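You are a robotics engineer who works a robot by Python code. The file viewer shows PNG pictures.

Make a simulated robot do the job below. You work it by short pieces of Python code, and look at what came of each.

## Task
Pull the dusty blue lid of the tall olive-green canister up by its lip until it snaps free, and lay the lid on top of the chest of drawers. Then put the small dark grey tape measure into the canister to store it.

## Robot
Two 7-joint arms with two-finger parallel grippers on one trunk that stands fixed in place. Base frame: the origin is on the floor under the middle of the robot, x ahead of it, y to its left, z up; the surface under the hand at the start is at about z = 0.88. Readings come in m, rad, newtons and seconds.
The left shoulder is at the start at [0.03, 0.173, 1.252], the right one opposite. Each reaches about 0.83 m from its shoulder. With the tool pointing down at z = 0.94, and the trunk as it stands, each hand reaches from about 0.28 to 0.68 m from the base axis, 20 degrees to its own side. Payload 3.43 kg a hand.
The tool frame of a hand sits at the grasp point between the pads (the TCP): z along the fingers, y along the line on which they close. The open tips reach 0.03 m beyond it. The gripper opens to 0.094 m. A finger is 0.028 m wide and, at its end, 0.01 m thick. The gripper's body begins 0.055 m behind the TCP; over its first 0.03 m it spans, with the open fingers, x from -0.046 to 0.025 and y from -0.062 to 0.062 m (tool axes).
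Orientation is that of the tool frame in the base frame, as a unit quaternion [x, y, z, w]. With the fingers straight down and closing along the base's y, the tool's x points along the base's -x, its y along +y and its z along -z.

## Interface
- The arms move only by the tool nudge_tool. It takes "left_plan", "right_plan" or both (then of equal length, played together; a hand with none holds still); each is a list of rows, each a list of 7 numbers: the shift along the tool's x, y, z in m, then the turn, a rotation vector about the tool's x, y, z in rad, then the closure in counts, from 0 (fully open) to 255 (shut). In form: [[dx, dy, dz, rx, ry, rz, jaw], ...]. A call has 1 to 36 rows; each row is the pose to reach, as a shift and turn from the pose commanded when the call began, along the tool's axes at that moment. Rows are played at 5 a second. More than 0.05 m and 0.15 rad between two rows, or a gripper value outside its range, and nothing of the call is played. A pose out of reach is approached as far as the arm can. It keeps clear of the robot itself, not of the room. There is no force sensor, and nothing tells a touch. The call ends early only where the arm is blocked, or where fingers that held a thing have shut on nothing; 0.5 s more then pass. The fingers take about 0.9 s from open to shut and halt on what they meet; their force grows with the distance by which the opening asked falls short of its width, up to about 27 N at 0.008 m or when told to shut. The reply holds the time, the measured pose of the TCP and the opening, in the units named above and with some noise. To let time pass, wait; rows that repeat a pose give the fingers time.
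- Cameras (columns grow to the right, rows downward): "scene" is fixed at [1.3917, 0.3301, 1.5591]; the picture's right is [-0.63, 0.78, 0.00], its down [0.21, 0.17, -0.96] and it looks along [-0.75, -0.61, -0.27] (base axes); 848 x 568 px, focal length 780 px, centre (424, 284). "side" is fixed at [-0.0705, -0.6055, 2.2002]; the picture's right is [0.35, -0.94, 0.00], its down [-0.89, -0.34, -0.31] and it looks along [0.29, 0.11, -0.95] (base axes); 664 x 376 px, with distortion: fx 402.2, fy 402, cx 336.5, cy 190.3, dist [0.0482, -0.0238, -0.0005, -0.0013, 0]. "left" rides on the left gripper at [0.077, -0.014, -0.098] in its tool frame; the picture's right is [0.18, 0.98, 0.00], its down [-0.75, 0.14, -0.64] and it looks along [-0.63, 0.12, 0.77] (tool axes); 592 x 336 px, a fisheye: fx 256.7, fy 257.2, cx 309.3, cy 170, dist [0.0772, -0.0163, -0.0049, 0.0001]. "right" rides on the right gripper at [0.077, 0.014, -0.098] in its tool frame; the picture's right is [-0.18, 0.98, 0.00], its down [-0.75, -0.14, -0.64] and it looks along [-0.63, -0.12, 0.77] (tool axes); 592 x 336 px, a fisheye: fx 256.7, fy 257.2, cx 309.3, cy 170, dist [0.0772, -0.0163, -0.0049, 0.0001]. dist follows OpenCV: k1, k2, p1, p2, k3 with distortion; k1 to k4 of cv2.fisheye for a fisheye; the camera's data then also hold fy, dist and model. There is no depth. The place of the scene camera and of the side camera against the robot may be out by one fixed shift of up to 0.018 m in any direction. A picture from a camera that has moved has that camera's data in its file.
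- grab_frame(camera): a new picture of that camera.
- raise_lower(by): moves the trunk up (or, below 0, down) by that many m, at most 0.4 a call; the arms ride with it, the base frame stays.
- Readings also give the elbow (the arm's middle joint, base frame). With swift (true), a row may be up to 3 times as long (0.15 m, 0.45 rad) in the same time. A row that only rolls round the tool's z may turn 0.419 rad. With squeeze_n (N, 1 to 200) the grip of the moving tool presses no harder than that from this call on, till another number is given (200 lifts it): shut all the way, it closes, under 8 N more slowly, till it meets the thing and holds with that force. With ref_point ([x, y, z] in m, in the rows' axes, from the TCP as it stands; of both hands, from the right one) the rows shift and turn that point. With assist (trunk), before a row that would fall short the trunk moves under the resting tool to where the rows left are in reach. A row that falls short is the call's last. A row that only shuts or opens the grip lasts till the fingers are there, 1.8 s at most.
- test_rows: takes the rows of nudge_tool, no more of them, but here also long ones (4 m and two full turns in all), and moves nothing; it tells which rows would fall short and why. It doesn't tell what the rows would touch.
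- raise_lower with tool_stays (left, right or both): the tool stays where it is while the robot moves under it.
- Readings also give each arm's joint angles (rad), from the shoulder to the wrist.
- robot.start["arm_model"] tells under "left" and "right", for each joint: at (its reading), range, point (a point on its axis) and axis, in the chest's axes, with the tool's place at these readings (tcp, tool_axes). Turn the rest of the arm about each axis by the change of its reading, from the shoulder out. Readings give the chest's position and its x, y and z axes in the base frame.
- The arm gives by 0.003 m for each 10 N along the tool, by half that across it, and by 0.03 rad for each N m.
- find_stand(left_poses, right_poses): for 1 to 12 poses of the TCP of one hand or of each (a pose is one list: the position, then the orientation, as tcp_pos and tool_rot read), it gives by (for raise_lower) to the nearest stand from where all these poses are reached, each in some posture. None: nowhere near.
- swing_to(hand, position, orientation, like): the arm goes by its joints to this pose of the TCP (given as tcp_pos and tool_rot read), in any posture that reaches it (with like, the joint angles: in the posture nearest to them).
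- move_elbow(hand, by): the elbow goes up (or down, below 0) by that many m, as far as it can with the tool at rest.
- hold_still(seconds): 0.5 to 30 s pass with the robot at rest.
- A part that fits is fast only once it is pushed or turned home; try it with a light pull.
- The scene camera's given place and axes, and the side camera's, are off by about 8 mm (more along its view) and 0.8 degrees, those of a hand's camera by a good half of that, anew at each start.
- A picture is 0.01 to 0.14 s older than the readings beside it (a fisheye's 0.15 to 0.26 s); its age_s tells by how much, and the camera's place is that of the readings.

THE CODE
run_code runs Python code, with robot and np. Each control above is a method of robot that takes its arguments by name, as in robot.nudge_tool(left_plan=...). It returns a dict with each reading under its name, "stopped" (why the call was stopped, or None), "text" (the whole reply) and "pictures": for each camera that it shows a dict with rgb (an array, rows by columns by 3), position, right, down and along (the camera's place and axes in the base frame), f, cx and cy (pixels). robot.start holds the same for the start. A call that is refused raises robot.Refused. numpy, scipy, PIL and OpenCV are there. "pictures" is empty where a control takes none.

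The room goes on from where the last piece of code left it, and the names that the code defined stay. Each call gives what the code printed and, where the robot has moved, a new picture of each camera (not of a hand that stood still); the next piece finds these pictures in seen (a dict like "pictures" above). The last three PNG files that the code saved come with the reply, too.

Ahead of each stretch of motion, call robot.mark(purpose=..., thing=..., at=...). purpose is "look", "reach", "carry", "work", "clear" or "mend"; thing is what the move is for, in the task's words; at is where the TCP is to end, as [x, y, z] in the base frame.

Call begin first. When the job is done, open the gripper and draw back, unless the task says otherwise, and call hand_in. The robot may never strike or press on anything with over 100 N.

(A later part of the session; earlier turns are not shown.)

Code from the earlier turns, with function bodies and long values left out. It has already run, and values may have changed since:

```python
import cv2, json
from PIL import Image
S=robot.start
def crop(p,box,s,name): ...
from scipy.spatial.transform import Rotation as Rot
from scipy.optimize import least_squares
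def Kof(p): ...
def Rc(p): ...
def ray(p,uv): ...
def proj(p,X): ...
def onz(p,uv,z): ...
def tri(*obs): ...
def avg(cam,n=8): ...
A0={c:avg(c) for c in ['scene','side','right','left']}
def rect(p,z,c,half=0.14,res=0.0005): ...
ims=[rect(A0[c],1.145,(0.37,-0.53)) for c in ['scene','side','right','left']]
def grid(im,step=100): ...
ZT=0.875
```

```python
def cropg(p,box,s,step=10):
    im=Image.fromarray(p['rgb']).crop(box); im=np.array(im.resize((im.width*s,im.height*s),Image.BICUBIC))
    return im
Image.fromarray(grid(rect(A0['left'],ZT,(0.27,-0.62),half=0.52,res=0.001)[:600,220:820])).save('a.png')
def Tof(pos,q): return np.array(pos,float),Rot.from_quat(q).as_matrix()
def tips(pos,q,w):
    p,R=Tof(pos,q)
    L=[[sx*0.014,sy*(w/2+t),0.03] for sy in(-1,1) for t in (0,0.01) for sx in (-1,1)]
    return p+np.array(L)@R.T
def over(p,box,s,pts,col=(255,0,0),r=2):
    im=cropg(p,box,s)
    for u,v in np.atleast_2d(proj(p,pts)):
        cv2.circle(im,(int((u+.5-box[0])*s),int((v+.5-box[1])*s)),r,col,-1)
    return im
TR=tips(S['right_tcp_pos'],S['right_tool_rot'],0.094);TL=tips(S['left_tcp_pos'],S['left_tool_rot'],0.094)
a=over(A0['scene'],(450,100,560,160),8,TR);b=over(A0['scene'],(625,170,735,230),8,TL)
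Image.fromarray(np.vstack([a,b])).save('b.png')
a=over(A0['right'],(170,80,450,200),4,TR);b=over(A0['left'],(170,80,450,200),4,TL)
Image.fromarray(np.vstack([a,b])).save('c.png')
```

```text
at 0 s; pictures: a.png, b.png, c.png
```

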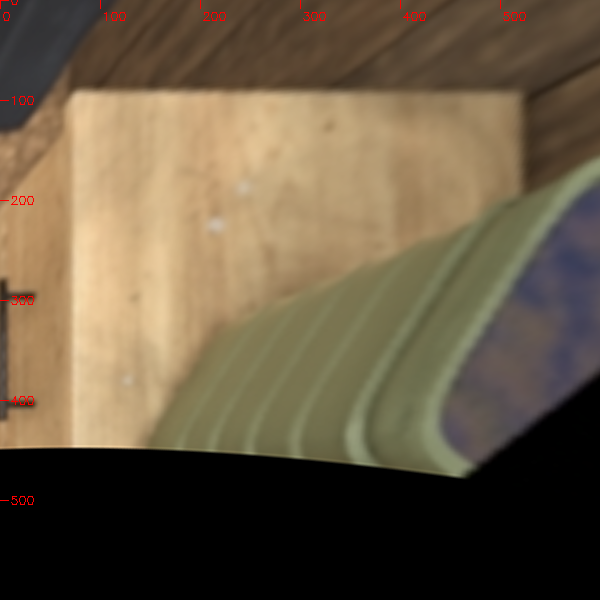

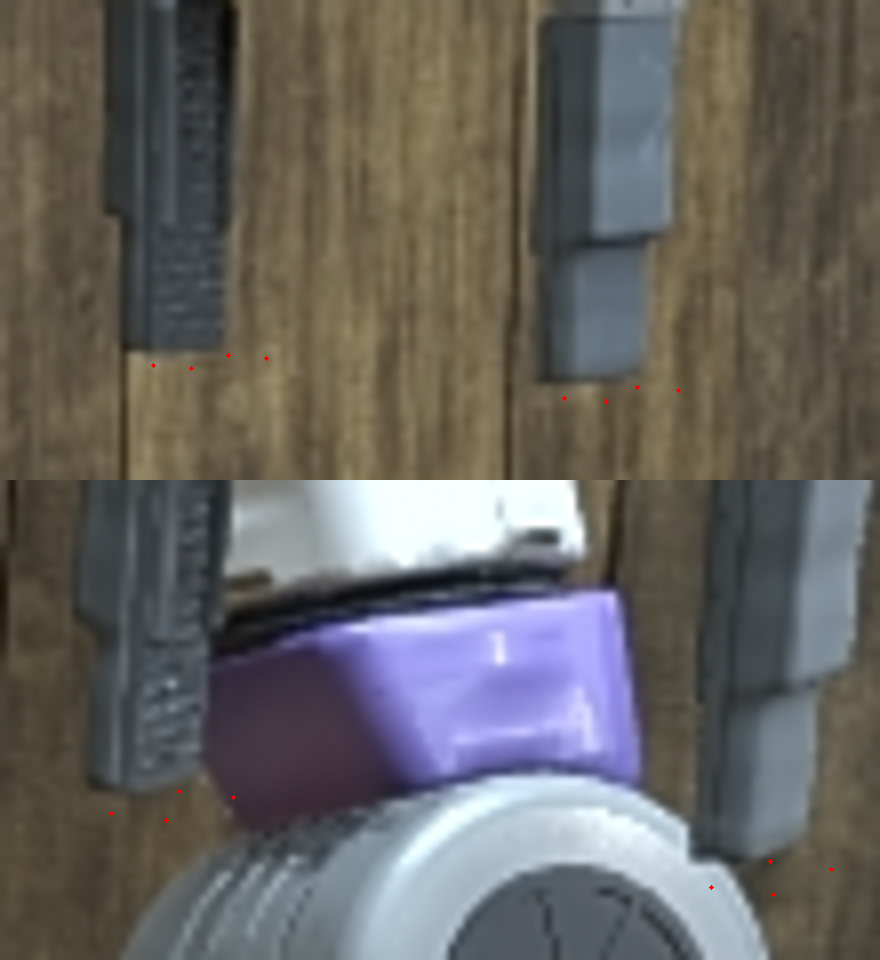

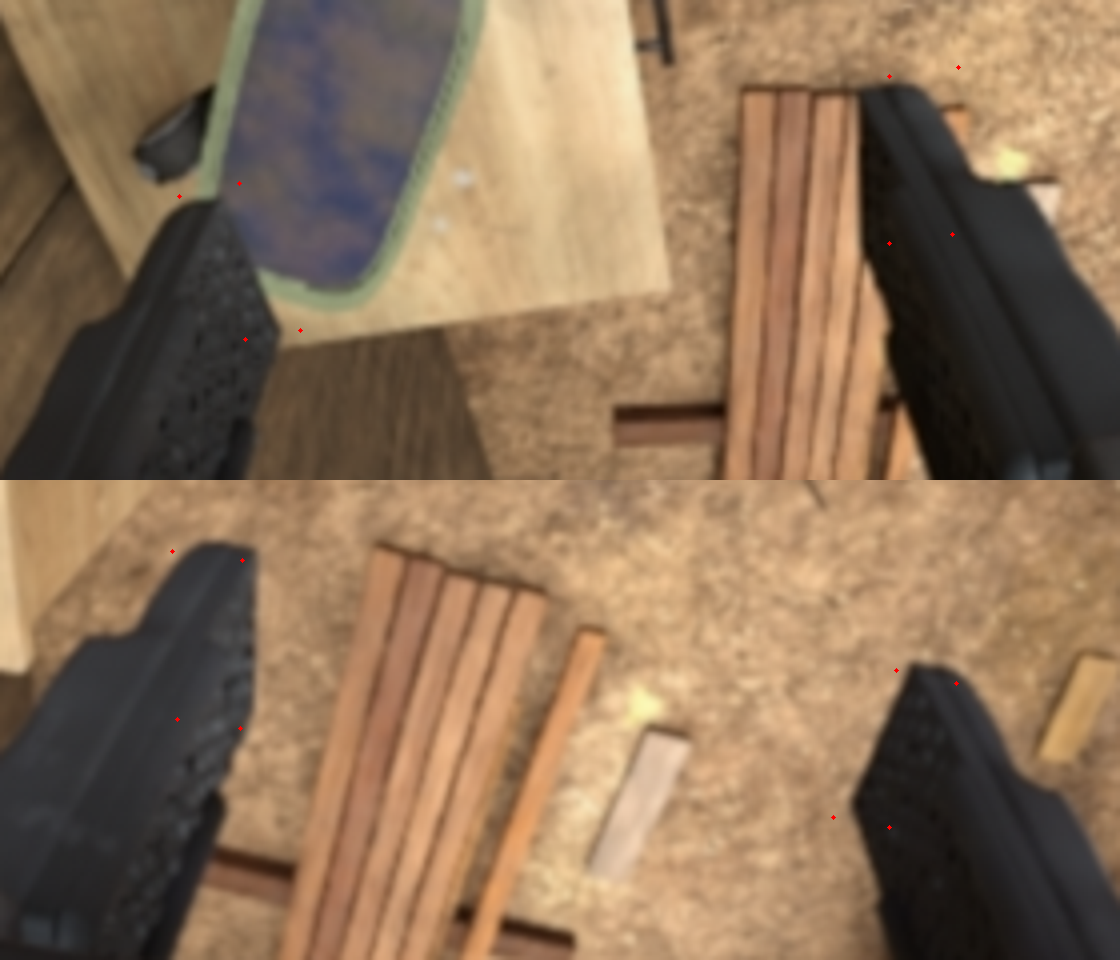

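```python
def r2p(c,u,v):
    X=0.27-(v-520)*0.001; Y=-0.62-(u+220-520)*0.001
    return proj(A0[c],[X,Y,ZT])
tp={
'c1':{'scene':(88,92.5),'side':(79,92),'right':(76,92),'left':(72,91)},
'c2':{'scene':(543,87),'side':(528,91),'left':(524,91)},
'c3':{'scene':(89,982),'side':(84,992)},
'k1':{'scene':(349,126),'side':(335,126),'left':(329,126)},
'w1':{'scene':(262,189),'right':(246,188),'left':(244,188)},
'w2':{'scene':(233,227),'right':(219,225),'left':(216,224.5)},
'w3':{'scene':(144,383),'right':(131,380),'left':(127,380)},
'k2':{'scene':(159,835),'side':(152,840)},
'k3':{'scene':(148,950),'side':(142,957)},
'w4':{'side':(285,536),'right':(280,533)},
'w5':{'side':(369,541),'right':(364,537)},
'w6':{'side':(471,537),'right':(465,534)},
}
OBS=[(k,c,r2p(c,*uv)) for k,d in tp.items() for c,uv in d.items()]
names=list(tp); cams=['scene','side','right','left']
def corr(p,e):
    q=dict(p); R=Rc(p); U,_,V=np.linalg.svd(R); R=U@V
    q['position']=p['position']+R@e[:3]; R2=R@Rot.from_rotvec(e[3:]).as_matrix()
    q['right'],q['down'],q['along']=R2.T; return q
# averaged tcp readings
rs=[robot.grab_frame(camera='side') for i in range(8)]
print(rs[0].keys())
pR=np.mean([r.get('right_tcp_pos',S['right_tcp_pos']) for r in rs],0); pL=np.mean([r.get('left_tcp_pos',S['left_tcp_pos']) for r in rs],0); print(pR,pL)
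RD=np.diag([-1,1,-1.])
FO=[]
for c,pp,l in [('right',pR,[(219,198),(279,335),(861,89),(862,245)]),('left',pL,[(256,68),(253,232),(914,183),(852,323)])]:
    for (sy,sx),uv in zip([(-1,1),(-1,-1),(1,1),(1,-1)],l):
        FO.append((c,pp+RD@np.array([sx*0.0132,sy*0.047,0.03]),np.array(uv)/4+[169.5,79.5]))
for T,off in [(TR,(-4.1,-2.1)),(TL,(-3.1,-3.4))]:
    for X in (T[:4].mean(0),T[4:].mean(0)): FO.append(('scene',X,proj(A0['scene'],X)+off))
def res(x):
    E=x[:24].reshape(4,6); zt=x[24]; XY=x[25:].reshape(-1,2)
    C={c:corr(A0[c],e) for c,e in zip(cams,E)}
    r=[]
    for k,c,uv in OBS: r+=list((proj(C[c],[*XY[names.index(k)],zt])-uv)/0.4)
    for c,X,uv in FO: r+=list((proj(C[c],X)-uv)/0.8)
    for i in range(4):
        r+=list(E[i,:3]/(0.01 if i<2 else 0.003))+list(E[i,3:]/(0.009 if i<2 else 0.005))
    return np.array(r)
x0=np.r_[np.zeros(24),ZT,np.ravel([onz(A0[list(tp[k])[0]],r2p(list(tp[k])[0],*list(tp[k].values())[0]),ZT)[:2] for k in names])]
sol=least_squares(res,x0,x_scale=0.01); x=sol.x
print(sol.cost,x[:24].reshape(4,6),x[24],x[25:].reshape(-1,2)); print(np.sqrt(np.diag(np.linalg.inv(sol.jac.T@sol.jac)))[24:31])
ERR=dict(zip(cams,x[:24].reshape(4,6)))
C0={c:corr(A0[c],ERR[c]) for c in cams}
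ims=[rect(C0[c],1.145,(0.37,-0.53)) for c in cams]
Image.fromarray(np.vstack([np.hstack(ims[:2]),np.hstack(ims[2:])])).save('a.png')
```

```text
dict_keys(['stopped', 'text', 'taken', 'pictures'])
[ 0.2763 -0.4085  1.4523] [ 0.3594 -0.0563  1.3905]
11.236098934419216 [[-0.0059  0.0118  0.0051  0.0057  0.0105 -0.0037]
 [-0.0065 -0.0061  0.008   0.0017  0.0011  0.004 ]
 [ 0.0041 -0.0019 -0.0016 -0.0062 -0.0015  0.0004]
 [-0.0023  0.0018  0.0015  0.0007 -0.0004 -0.0021]] 0.879435153582187 [[ 0.7001 -0.3931]
 [ 0.7011 -0.8401]
 [-0.1924 -0.3949]
 [ 0.6654 -0.6483]
 [ 0.6033 -0.5635]
 [ 0.5661 -0.5355]
 [ 0.4117 -0.4477]
 [-0.0423 -0.4632]
 [-0.1584 -0.4525]
 [ 0.2589 -0.596 ]
 [ 0.2544 -0.6795]
 [ 0.2575 -0.7805]]
[0.0022 0.0021 0.0018 0.0022 0.0032 0.0033 0.0025]
at 0 s; pictures: a.png
```

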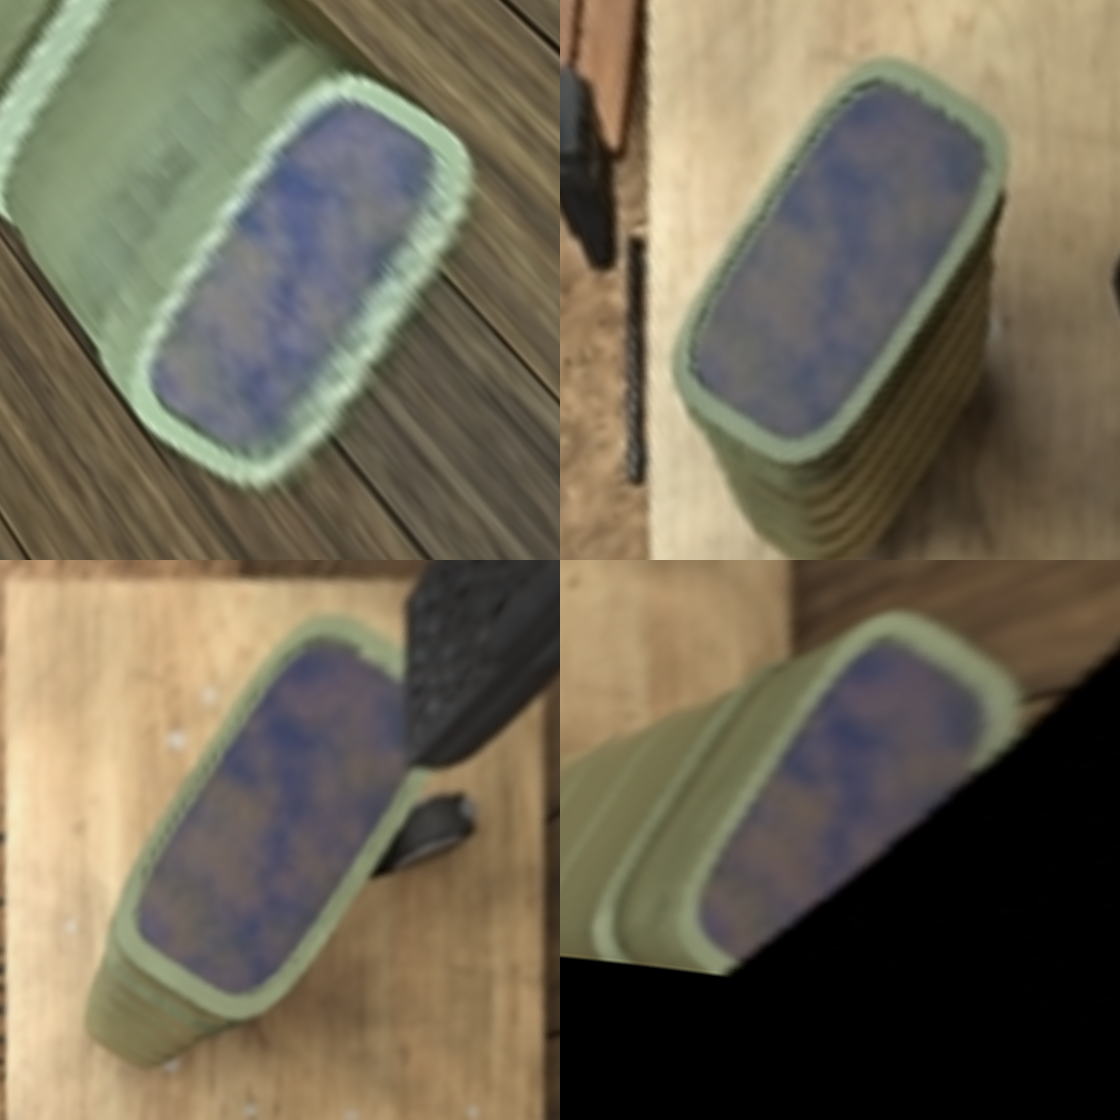

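```python
ZT=0.8795
def plane(p,o,eu,ev,hu,hv,res=0.00025):
    u=np.arange(-hu,hu,res);v=np.arange(-hv,hv,res);U,V=np.meshgrid(u,v)
    X=np.array(o)+U.reshape(-1,1)*np.array(eu)+V.reshape(-1,1)*np.array(ev)
    uv=proj(p,X).reshape(len(v),len(u),2).astype(np.float32)
    return cv2.remap(p['rgb'],uv[...,0],uv[...,1],cv2.INTER_CUBIC)
yaw=np.radians(-31); ea=np.array([np.cos(yaw),np.sin(yaw),0]); eb=np.array([-np.sin(yaw),np.cos(yaw),0]); ez=np.array([0,0,1.])
cc=np.array([0.379,-0.530,1.149])
ims=[grid(plane(C0[c],cc,ea,-eb,0.125,0.07)) for c in cams]
Image.fromarray(np.vstack(ims[:2])).save('a.png');Image.fromarray(np.vstack(ims[2:])).save('b.png')
```

```text
at 0 s; pictures: a.png, b.png
```

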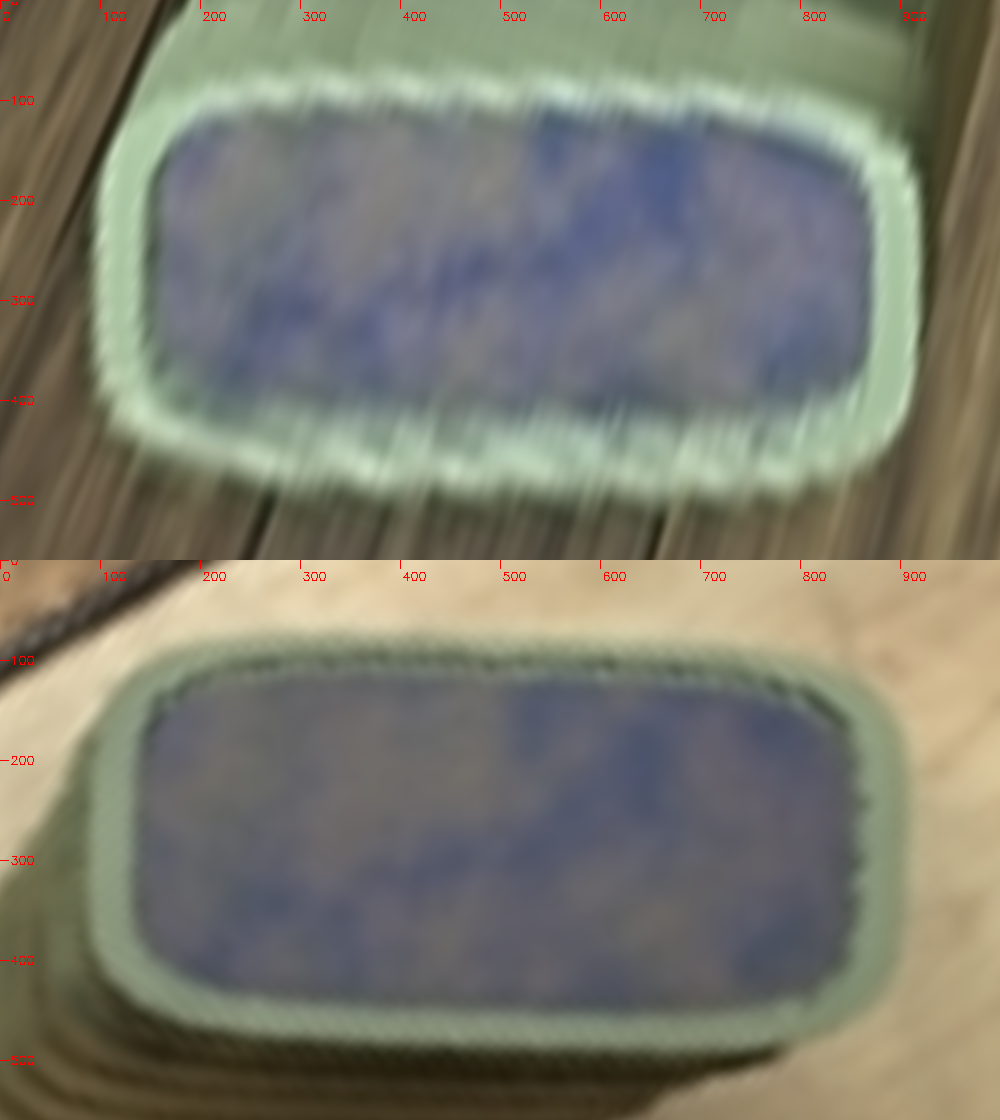

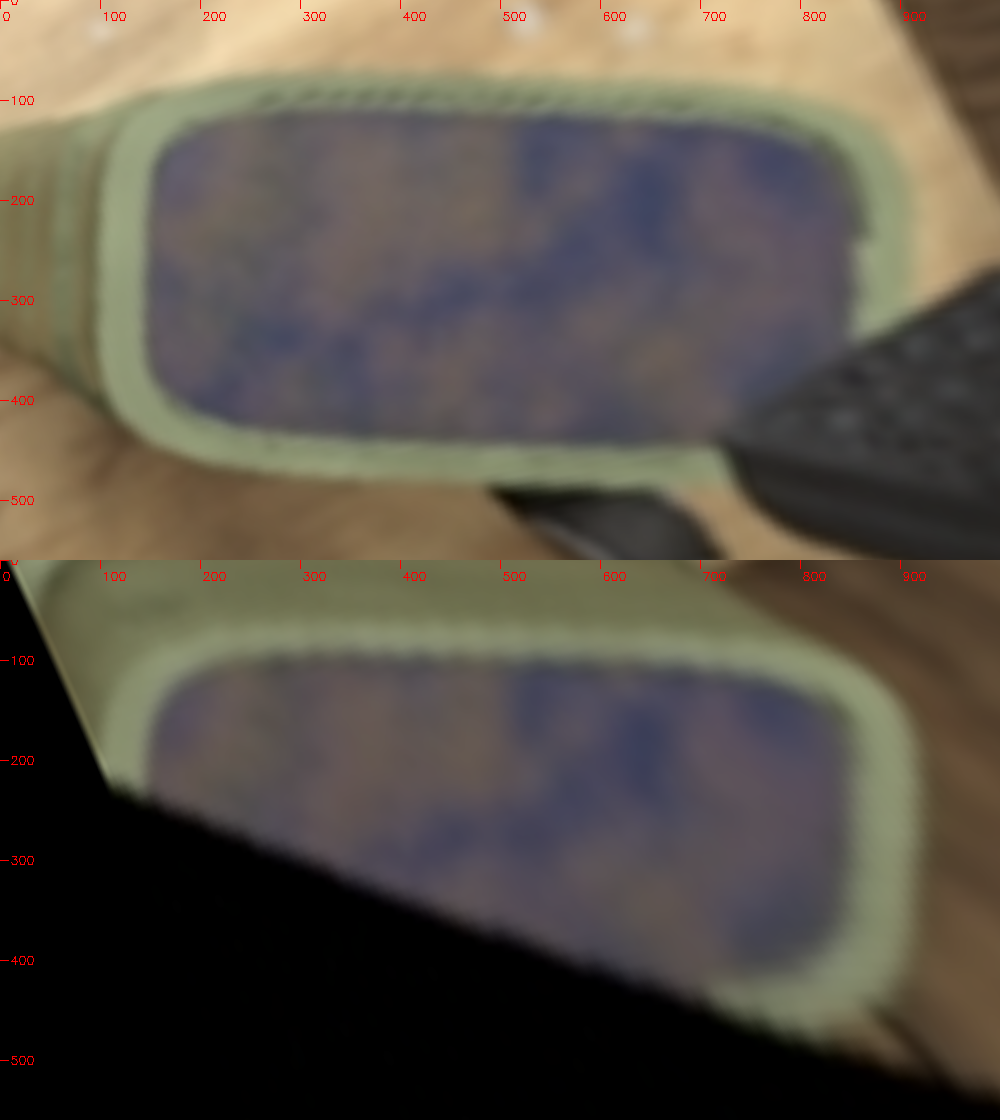

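```python
A0['scene']=avg('scene',24); C0['scene']=corr(A0['scene'],ERR['scene'])
def up(p,box,s,m=Image.LANCZOS):
    im=Image.fromarray(p['rgb']).crop(box); return np.array(im.resize((im.width*s,im.height*s),m))
Image.fromarray(np.hstack([up(A0['scene'],(336,286,376,350),16),up(A0['scene'],(428,282,468,346),16)])).save('a.png')
Image.fromarray(np.hstack([up(A0['scene'],(336,286,376,350),16,Image.NEAREST),up(A0['scene'],(428,282,468,346),16,Image.NEAREST)])).save('b.png')
yaw=np.radians(-32.3); ea=np.array([np.cos(yaw),np.sin(yaw),0]); eb=np.array([-np.sin(yaw),np.cos(yaw),0])
d=cc-C0['scene']['position']; d[2]=0; d/=np.linalg.norm(d); eu=np.cross(d,ez)
Image.fromarray(grid(plane(C0['scene'],[cc[0],cc[1],1.01],-ea,-ez,0.14,0.16))).save('c.png')
```

```text
at 0 s; pictures: a.png, b.png, c.png
```

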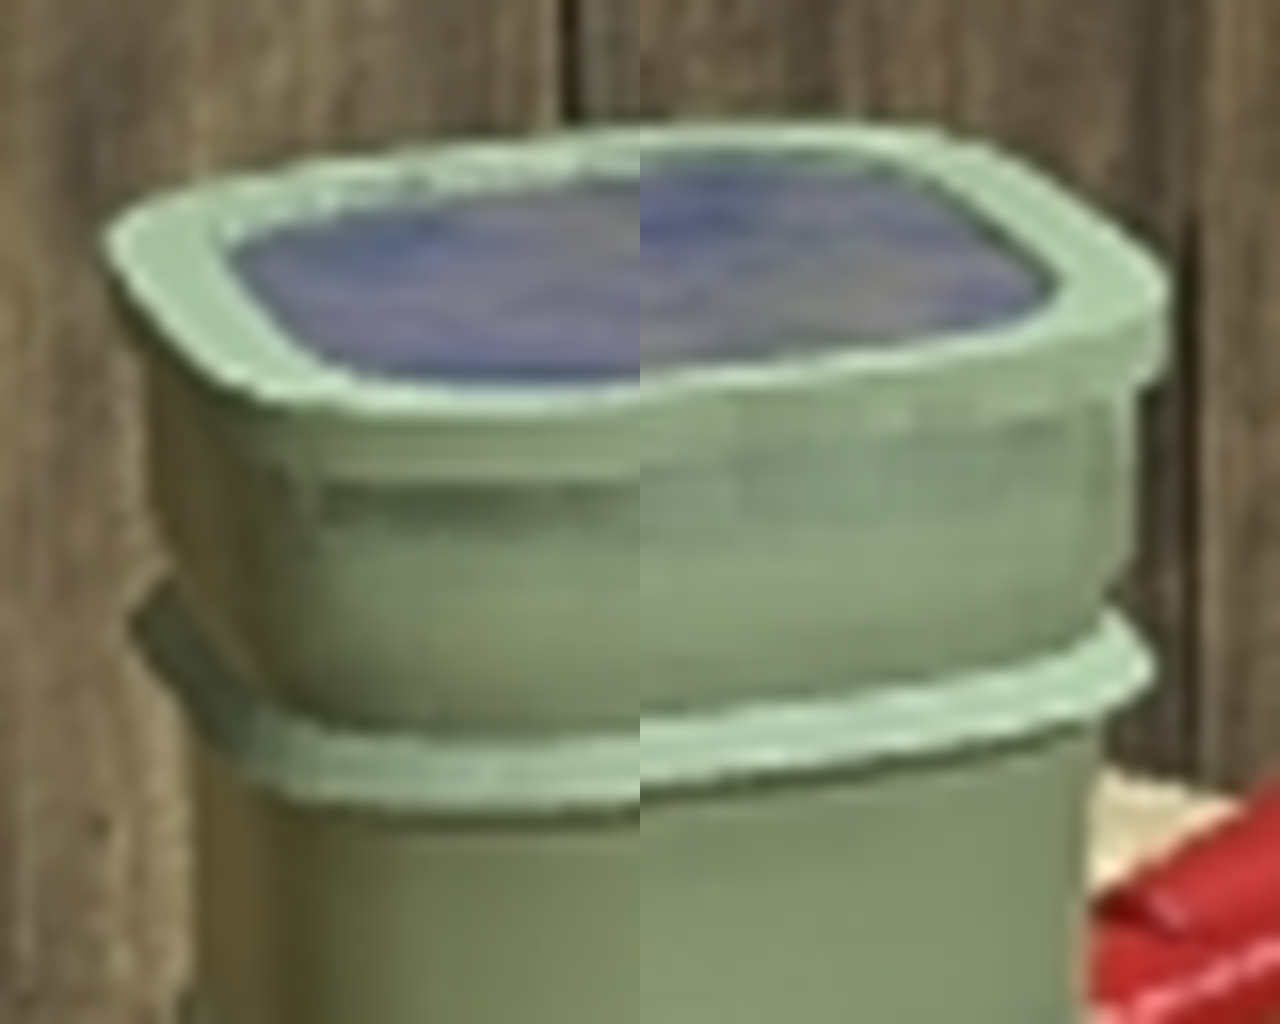

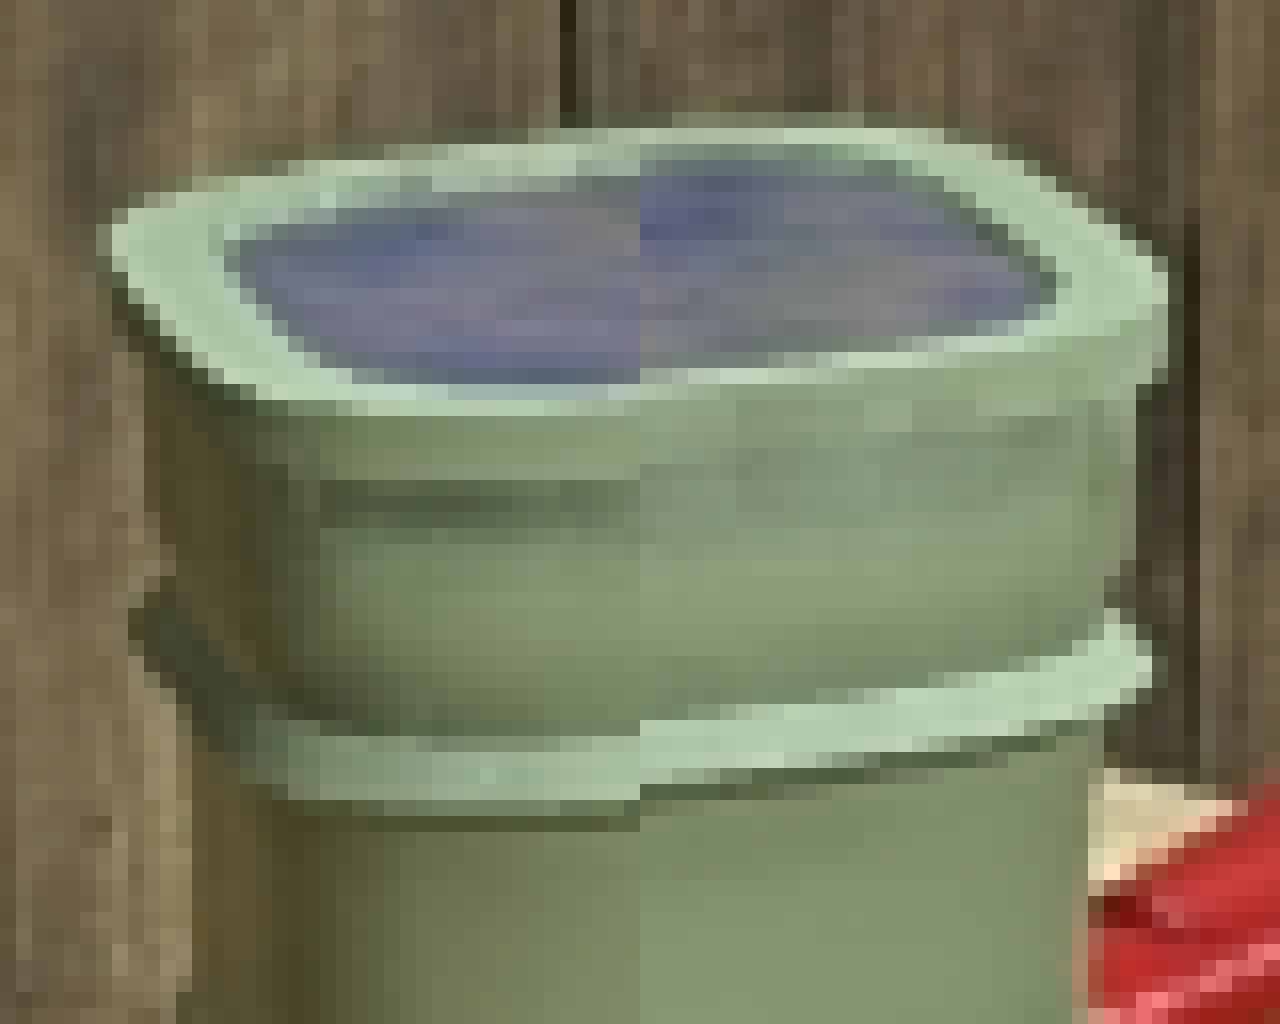

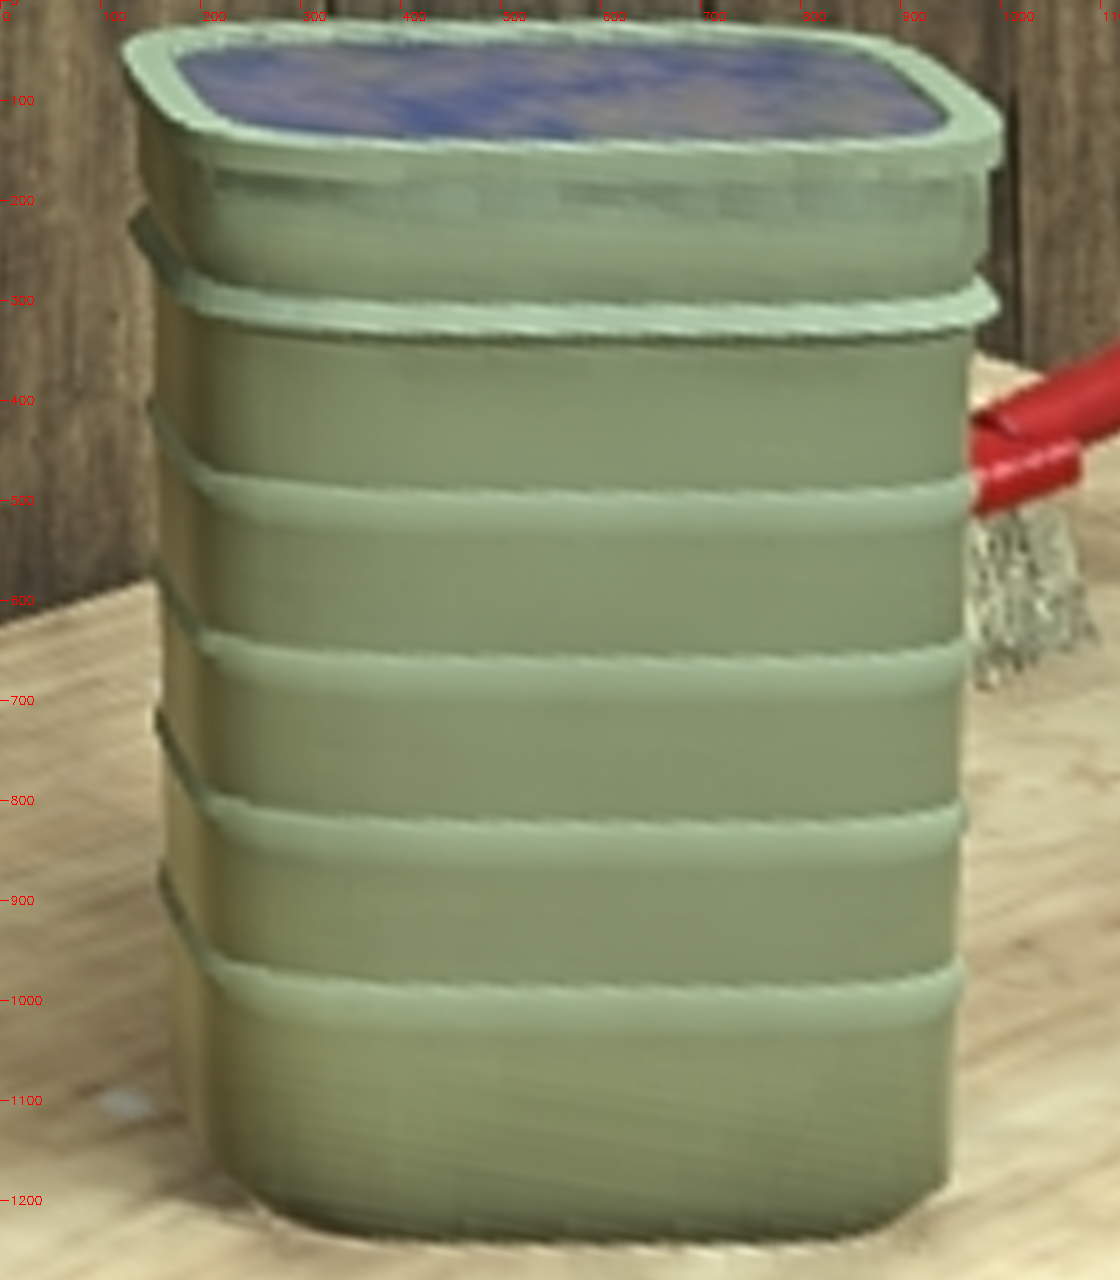

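```python
cb=np.array([cc[0],cc[1],ZT])
ims=[grid(plane(C0[c],cb,ea,-eb,0.125,0.07)) for c in cams]
Image.fromarray(np.vstack(ims[:2])).save('a.png');Image.fromarray(np.vstack(ims[2:])).save('b.png')
def se(a,b,z,n=5,N=160,c=None,yw=None):
    c=cc if c is None else c; yw=yaw if yw is None else yw
    t=np.linspace(0,2*np.pi,N,endpoint=False); r=(np.abs(np.cos(t))**n+np.abs(np.sin(t))**n)**(-1/n)
    u=a*r*np.cos(t); v=b*r*np.sin(t)
    return np.c_[c[0]+u*np.cos(yw)-v*np.sin(yw),c[1]+u*np.sin(yw)+v*np.cos(yw),np.full(N,z)]
pts=np.vstack([se(.1025,.05125,1.149),se(.101,.0505,1.105),se(.090,.045,ZT+.005)])
Image.fromarray(np.hstack([over(C0['scene'],(335,280,475,460),6,pts,r=1),over(C0['side'],(325,120,415,228),10,pts,r=1)])).save('c.png')
```

```text
at 0 s; pictures: a.png, b.png, c.png
```

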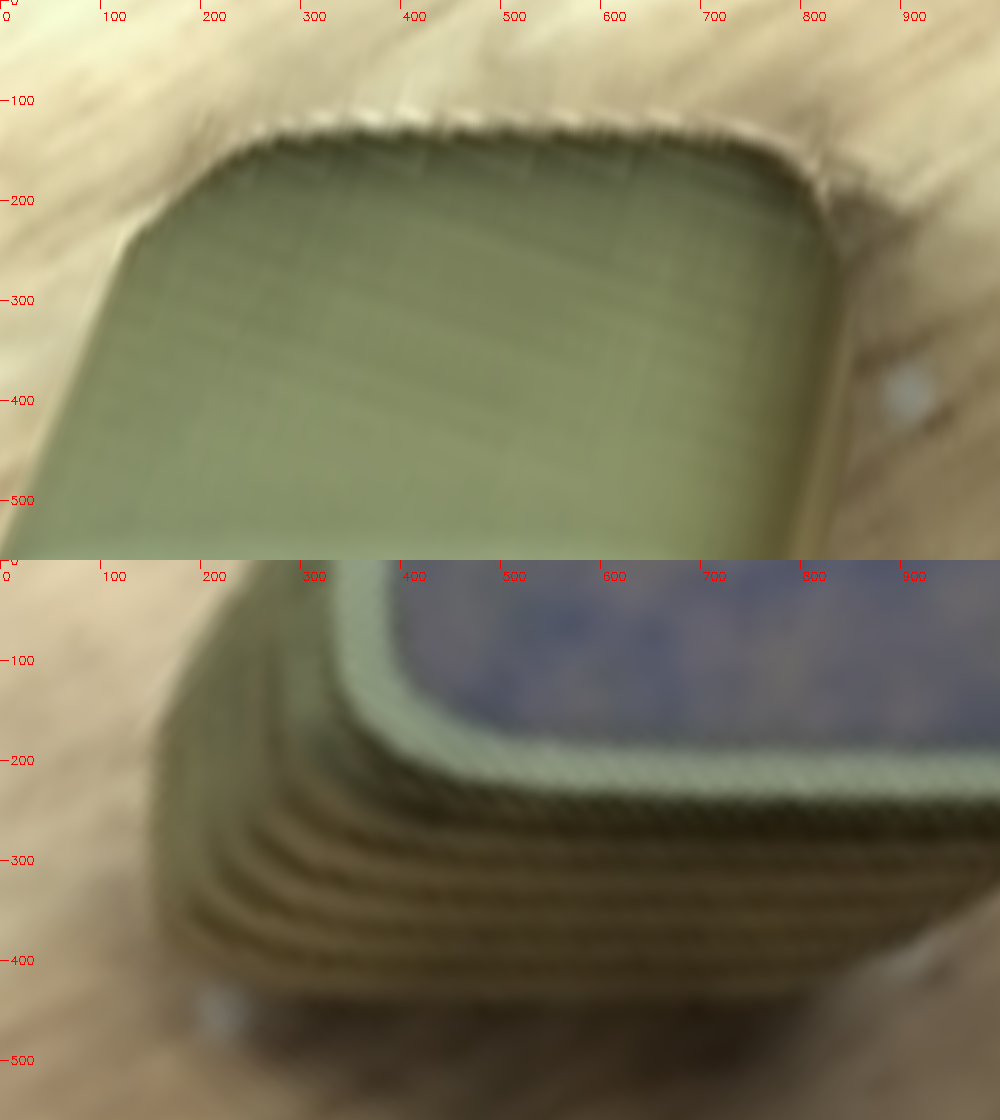

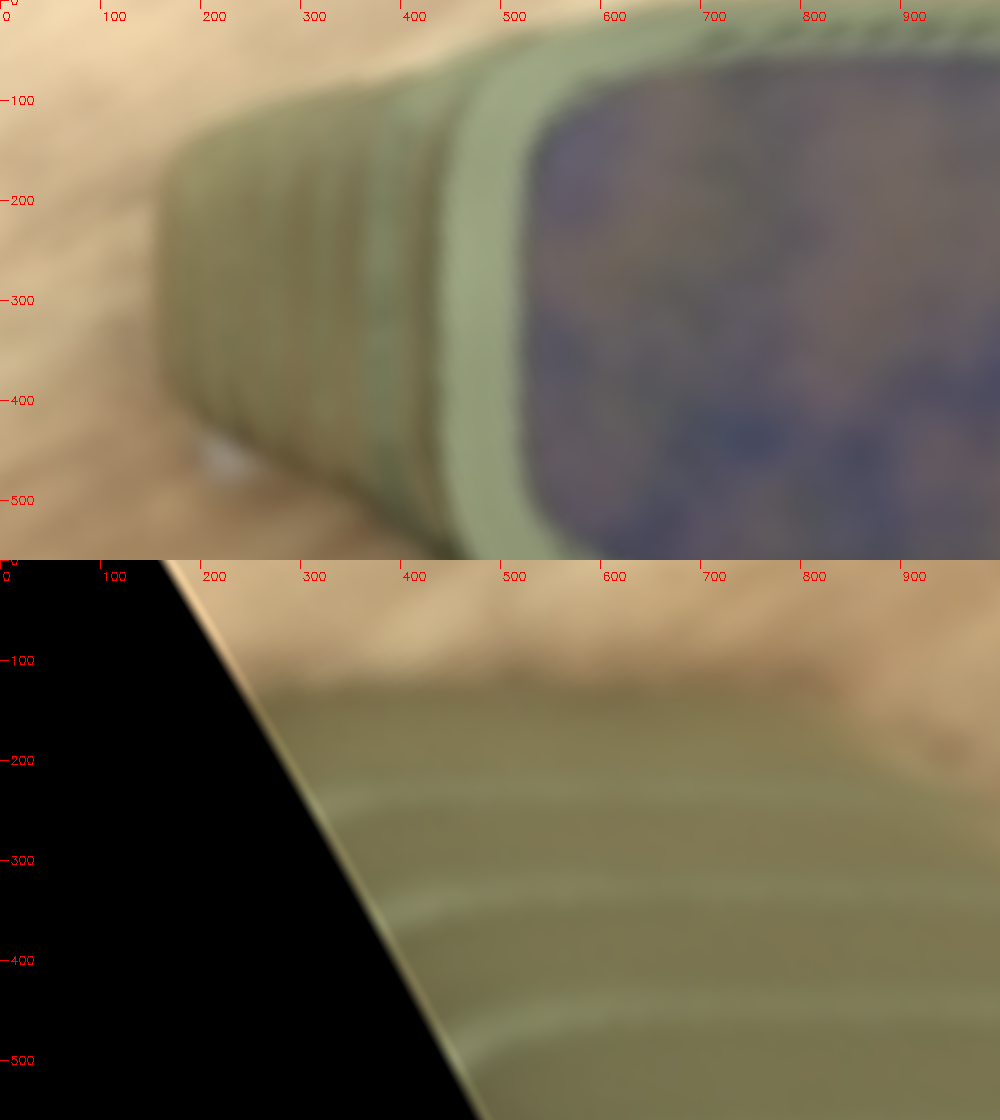

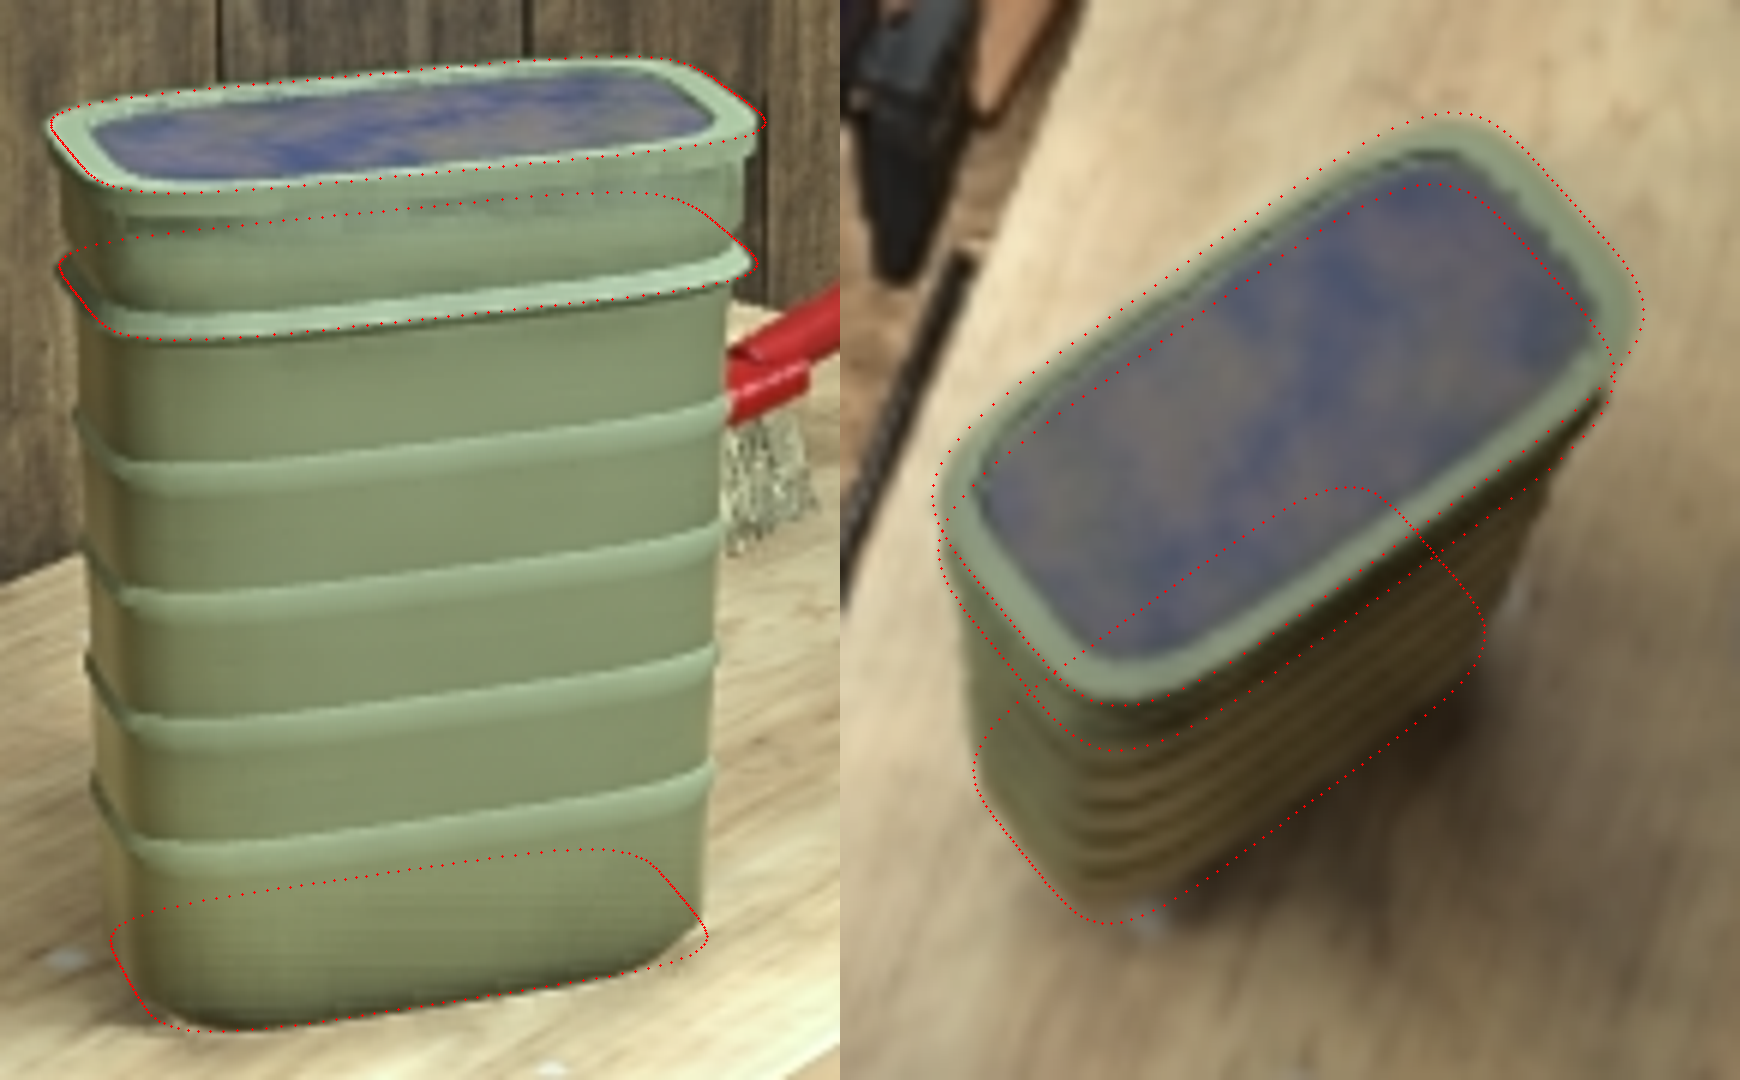

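```python
AM=S['arm_model']
def fk(h,q,zs=1.2529):
    m=AM[h]; R=np.eye(3); t=np.zeros(3); pts=[]
    for i in range(7):
        p=np.array(m['point'][i]); a=np.array(m['axis'][i]); a=a/np.linalg.norm(a)
        pts.append(R@p+t)
        Ri=Rot.from_rotvec(a*(q[i]-m['at'][i])).as_matrix()
        t=R@(p-Ri@p)+t; R=R@Ri
    o=np.array([0,0,zs])
    return R@np.array(m['tcp'])+t+o, R@np.array(m['tool_axes']).T, np.array(pts)+o
def ik(h,p,R,zs,q0,w=0.002):
    rg=np.array(AM[h]['range'])
    def f(q):
        a,b,_=fk(h,q,zs); return np.r_[a-p,0.3*Rot.from_matrix(b@R.T).as_rotvec(),w*(q-q0)]
    s=least_squares(f,np.clip(q0,rg[:,0]+.03,rg[:,1]-.03),bounds=(rg[:,0]+.02,rg[:,1]-.02))
    return s.x,np.linalg.norm(s.fun[:6])
def Rtool(yw,pitch):
    # heading yw, pitched down by pitch; pitch=90deg: x points backwards (start pose for yw=0)
    f=np.array([np.cos(yw),np.sin(yw),0]); y=np.array([-np.sin(yw),np.cos(yw),0])
    z=f*np.cos(pitch)-ez*np.sin(pitch); return np.array([np.cross(y,z),y,z]).T
FL=np.diag([-1,-1,1.])
def quat(R): return list(Rot.from_matrix(R).as_quat())
qL=np.array(S['left_joint angles']);qR=np.array(S['right_joint angles'])
rng=np.random.default_rng(0)
for flip in (0,1):
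  for pit in (0,15,30):
    for zs in (1.2,1.1,1.0):
        R=Rtool(yaw,np.radians(pit))@(FL if flip else np.eye(3))
        p=np.array([cc[0],cc[1],1.0])-ea*0.075
        best=None
        for k in range(5):
            q,e=ik('left',p,R,zs,qL+rng.normal(0,0.7,7)*(k>0))
            sc=e*1000+np.abs(q-qL).sum()*.1
            if best is None or sc<best[0]: best=(sc,q,e)
        print(flip,pit,zs,round(best[2],4),best[1].round(2),fk('left',best[1],zs)[2][3].round(2))
    print(robot.find_stand(left_poses=[list(p)+quat(R)])['text'])
```

```text
0 0 1.2 0.0001 [-1.52  1.91 -0.41  0.79 -1.81  0.89  2.56] [ 0.06 -0.15  1.17]
0 0 1.1 0.0001 [-1.42  1.6  -0.13  1.04 -2.08  0.99  2.47] [ 0.08 -0.14  1.17]
0 0 1.0 0.0001 [-1.18  1.41  0.33  1.11 -2.33  1.14  2.15] [ 0.14 -0.11  1.12]
by: -0.2
0 15 1.2 0.0001 [-1.01  1.83  0.65  0.91 -2.55  1.13  2.04] [ 0.17 -0.12  1.19]
0 15 1.1 0.0001 [-1.18  1.52  0.31  1.05 -2.13  1.    2.09] [ 0.14 -0.12  1.19]
0 15 1.0 0.0 [-1.35  1.32  0.01  1.05 -1.73  0.81  1.95] [ 0.1  -0.1   1.15]
by: -0.2
0 30 1.2 0.0001 [-1.57  1.74 -0.59  0.87 -0.78  0.42  1.71] [ 0.05 -0.15  1.23]
0 30 1.1 0.0 [-1.44  1.47 -0.26  0.95 -1.12  0.59  1.66] [ 0.08 -0.13  1.21]
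0 30 1.0 0.0 [-1.6   1.42 -0.7   0.86 -0.26  0.58  1.07] [ 0.04 -0.12  1.13]
by: -0.1
1 0 1.2 0.0001 [-1.6   1.95 -0.59  0.79 -1.62  0.8  -0.56] [ 0.04 -0.15  1.16]
1 0 1.1 0.0 [-1.62  1.67 -0.53  1.04 -1.75  0.77 -0.57] [ 0.03 -0.15  1.15]
1 0 1.0 0.0 [-1.64  1.46 -0.55  1.11 -1.7   0.69 -0.73] [ 0.03 -0.13  1.12]
by: -0.2
1 15 1.2 0.0001 [-0.87  1.98  1.04  0.91  0.25 -1.22  1.83] [ 0.19 -0.1   1.15]
1 15 1.1 0.0001 [-1.38  1.49 -0.06  1.05 -1.84  0.8  -0.94] [ 0.1  -0.13  1.2 ]
1 15 1.0 0.0001 [-1.25  1.33  0.22  1.05  1.25 -0.92  1.91] [ 0.13 -0.1   1.15]
by: -0.2
1 30 1.2 0.0001 [-1.15  1.69  0.35  0.87 -1.9   0.86 -1.26] [ 0.15 -0.13  1.23]
1 30 1.1 0.0001 [-1.33  1.45 -0.01  0.95 -1.4   0.7  -1.41] [ 0.11 -0.12  1.21]
1 30 1.0 0.0001 [-1.31  1.33  0.06  0.86 -1.24  0.8  -1.7 ] [ 0.11 -0.1   1.15]
by: -0.1
at 0 s; pictures: scene, side
```

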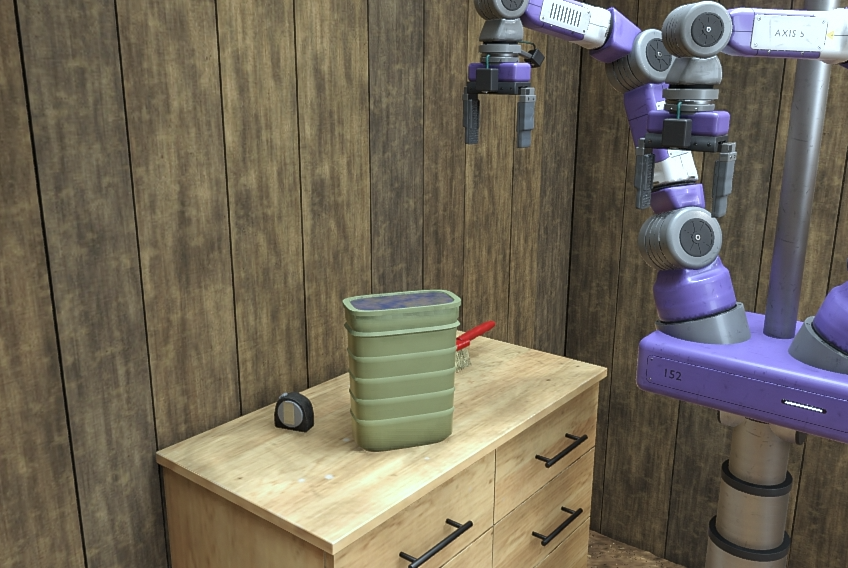

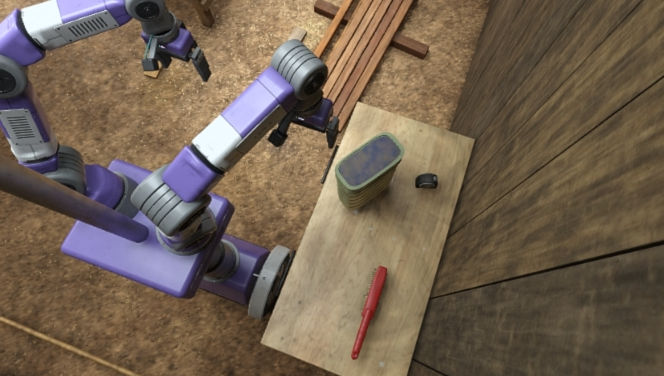

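```python
def tape_pts(c,yn,L=0.066,T=0.034,H=0.068):
    n=np.array([np.cos(yn),np.sin(yn),0]); m=np.array([np.sin(yn),-np.cos(yn),0]); r=L/2
    o=[(x,0) for x in np.linspace(-r,r,14)]+[(s*r,z) for s in(-1,1) for z in np.linspace(0,H-r,8)]+[(r*np.cos(t),H-r+r*np.sin(t)) for t in np.linspace(0,np.pi,22)]
    return np.array([np.array([c[0],c[1],ZT])+m*a+ez*b+s*n*T/2 for a,b in o for s in(-1,1)])
print(onz(C0['scene'],[(274.5,426),(305.5,431.3),(313.3,425)],ZT))
print(onz(C0['side'],[(415.3,187.3),(436,188)],ZT))
tc=np.array([0.474,-0.717]); tyn=np.radians(19)
pts=tape_pts(tc,tyn)
Image.fromarray(np.hstack([over(C0['scene'],(268,385,320,437),12,pts),over(C0['side'],(407,162,446,201),16,pts),over(C0['right'],(195,95,234,134),16,pts)])).save('a.png')
```

```text
[[ 0.4965 -0.7537  0.8795]
 [ 0.4744 -0.6909  0.8795]
 [ 0.4462 -0.6992  0.8795]]
[[ 0.451  -0.6942  0.8795]
 [ 0.4733 -0.7616  0.8795]]
at 0 s; pictures: a.png
```

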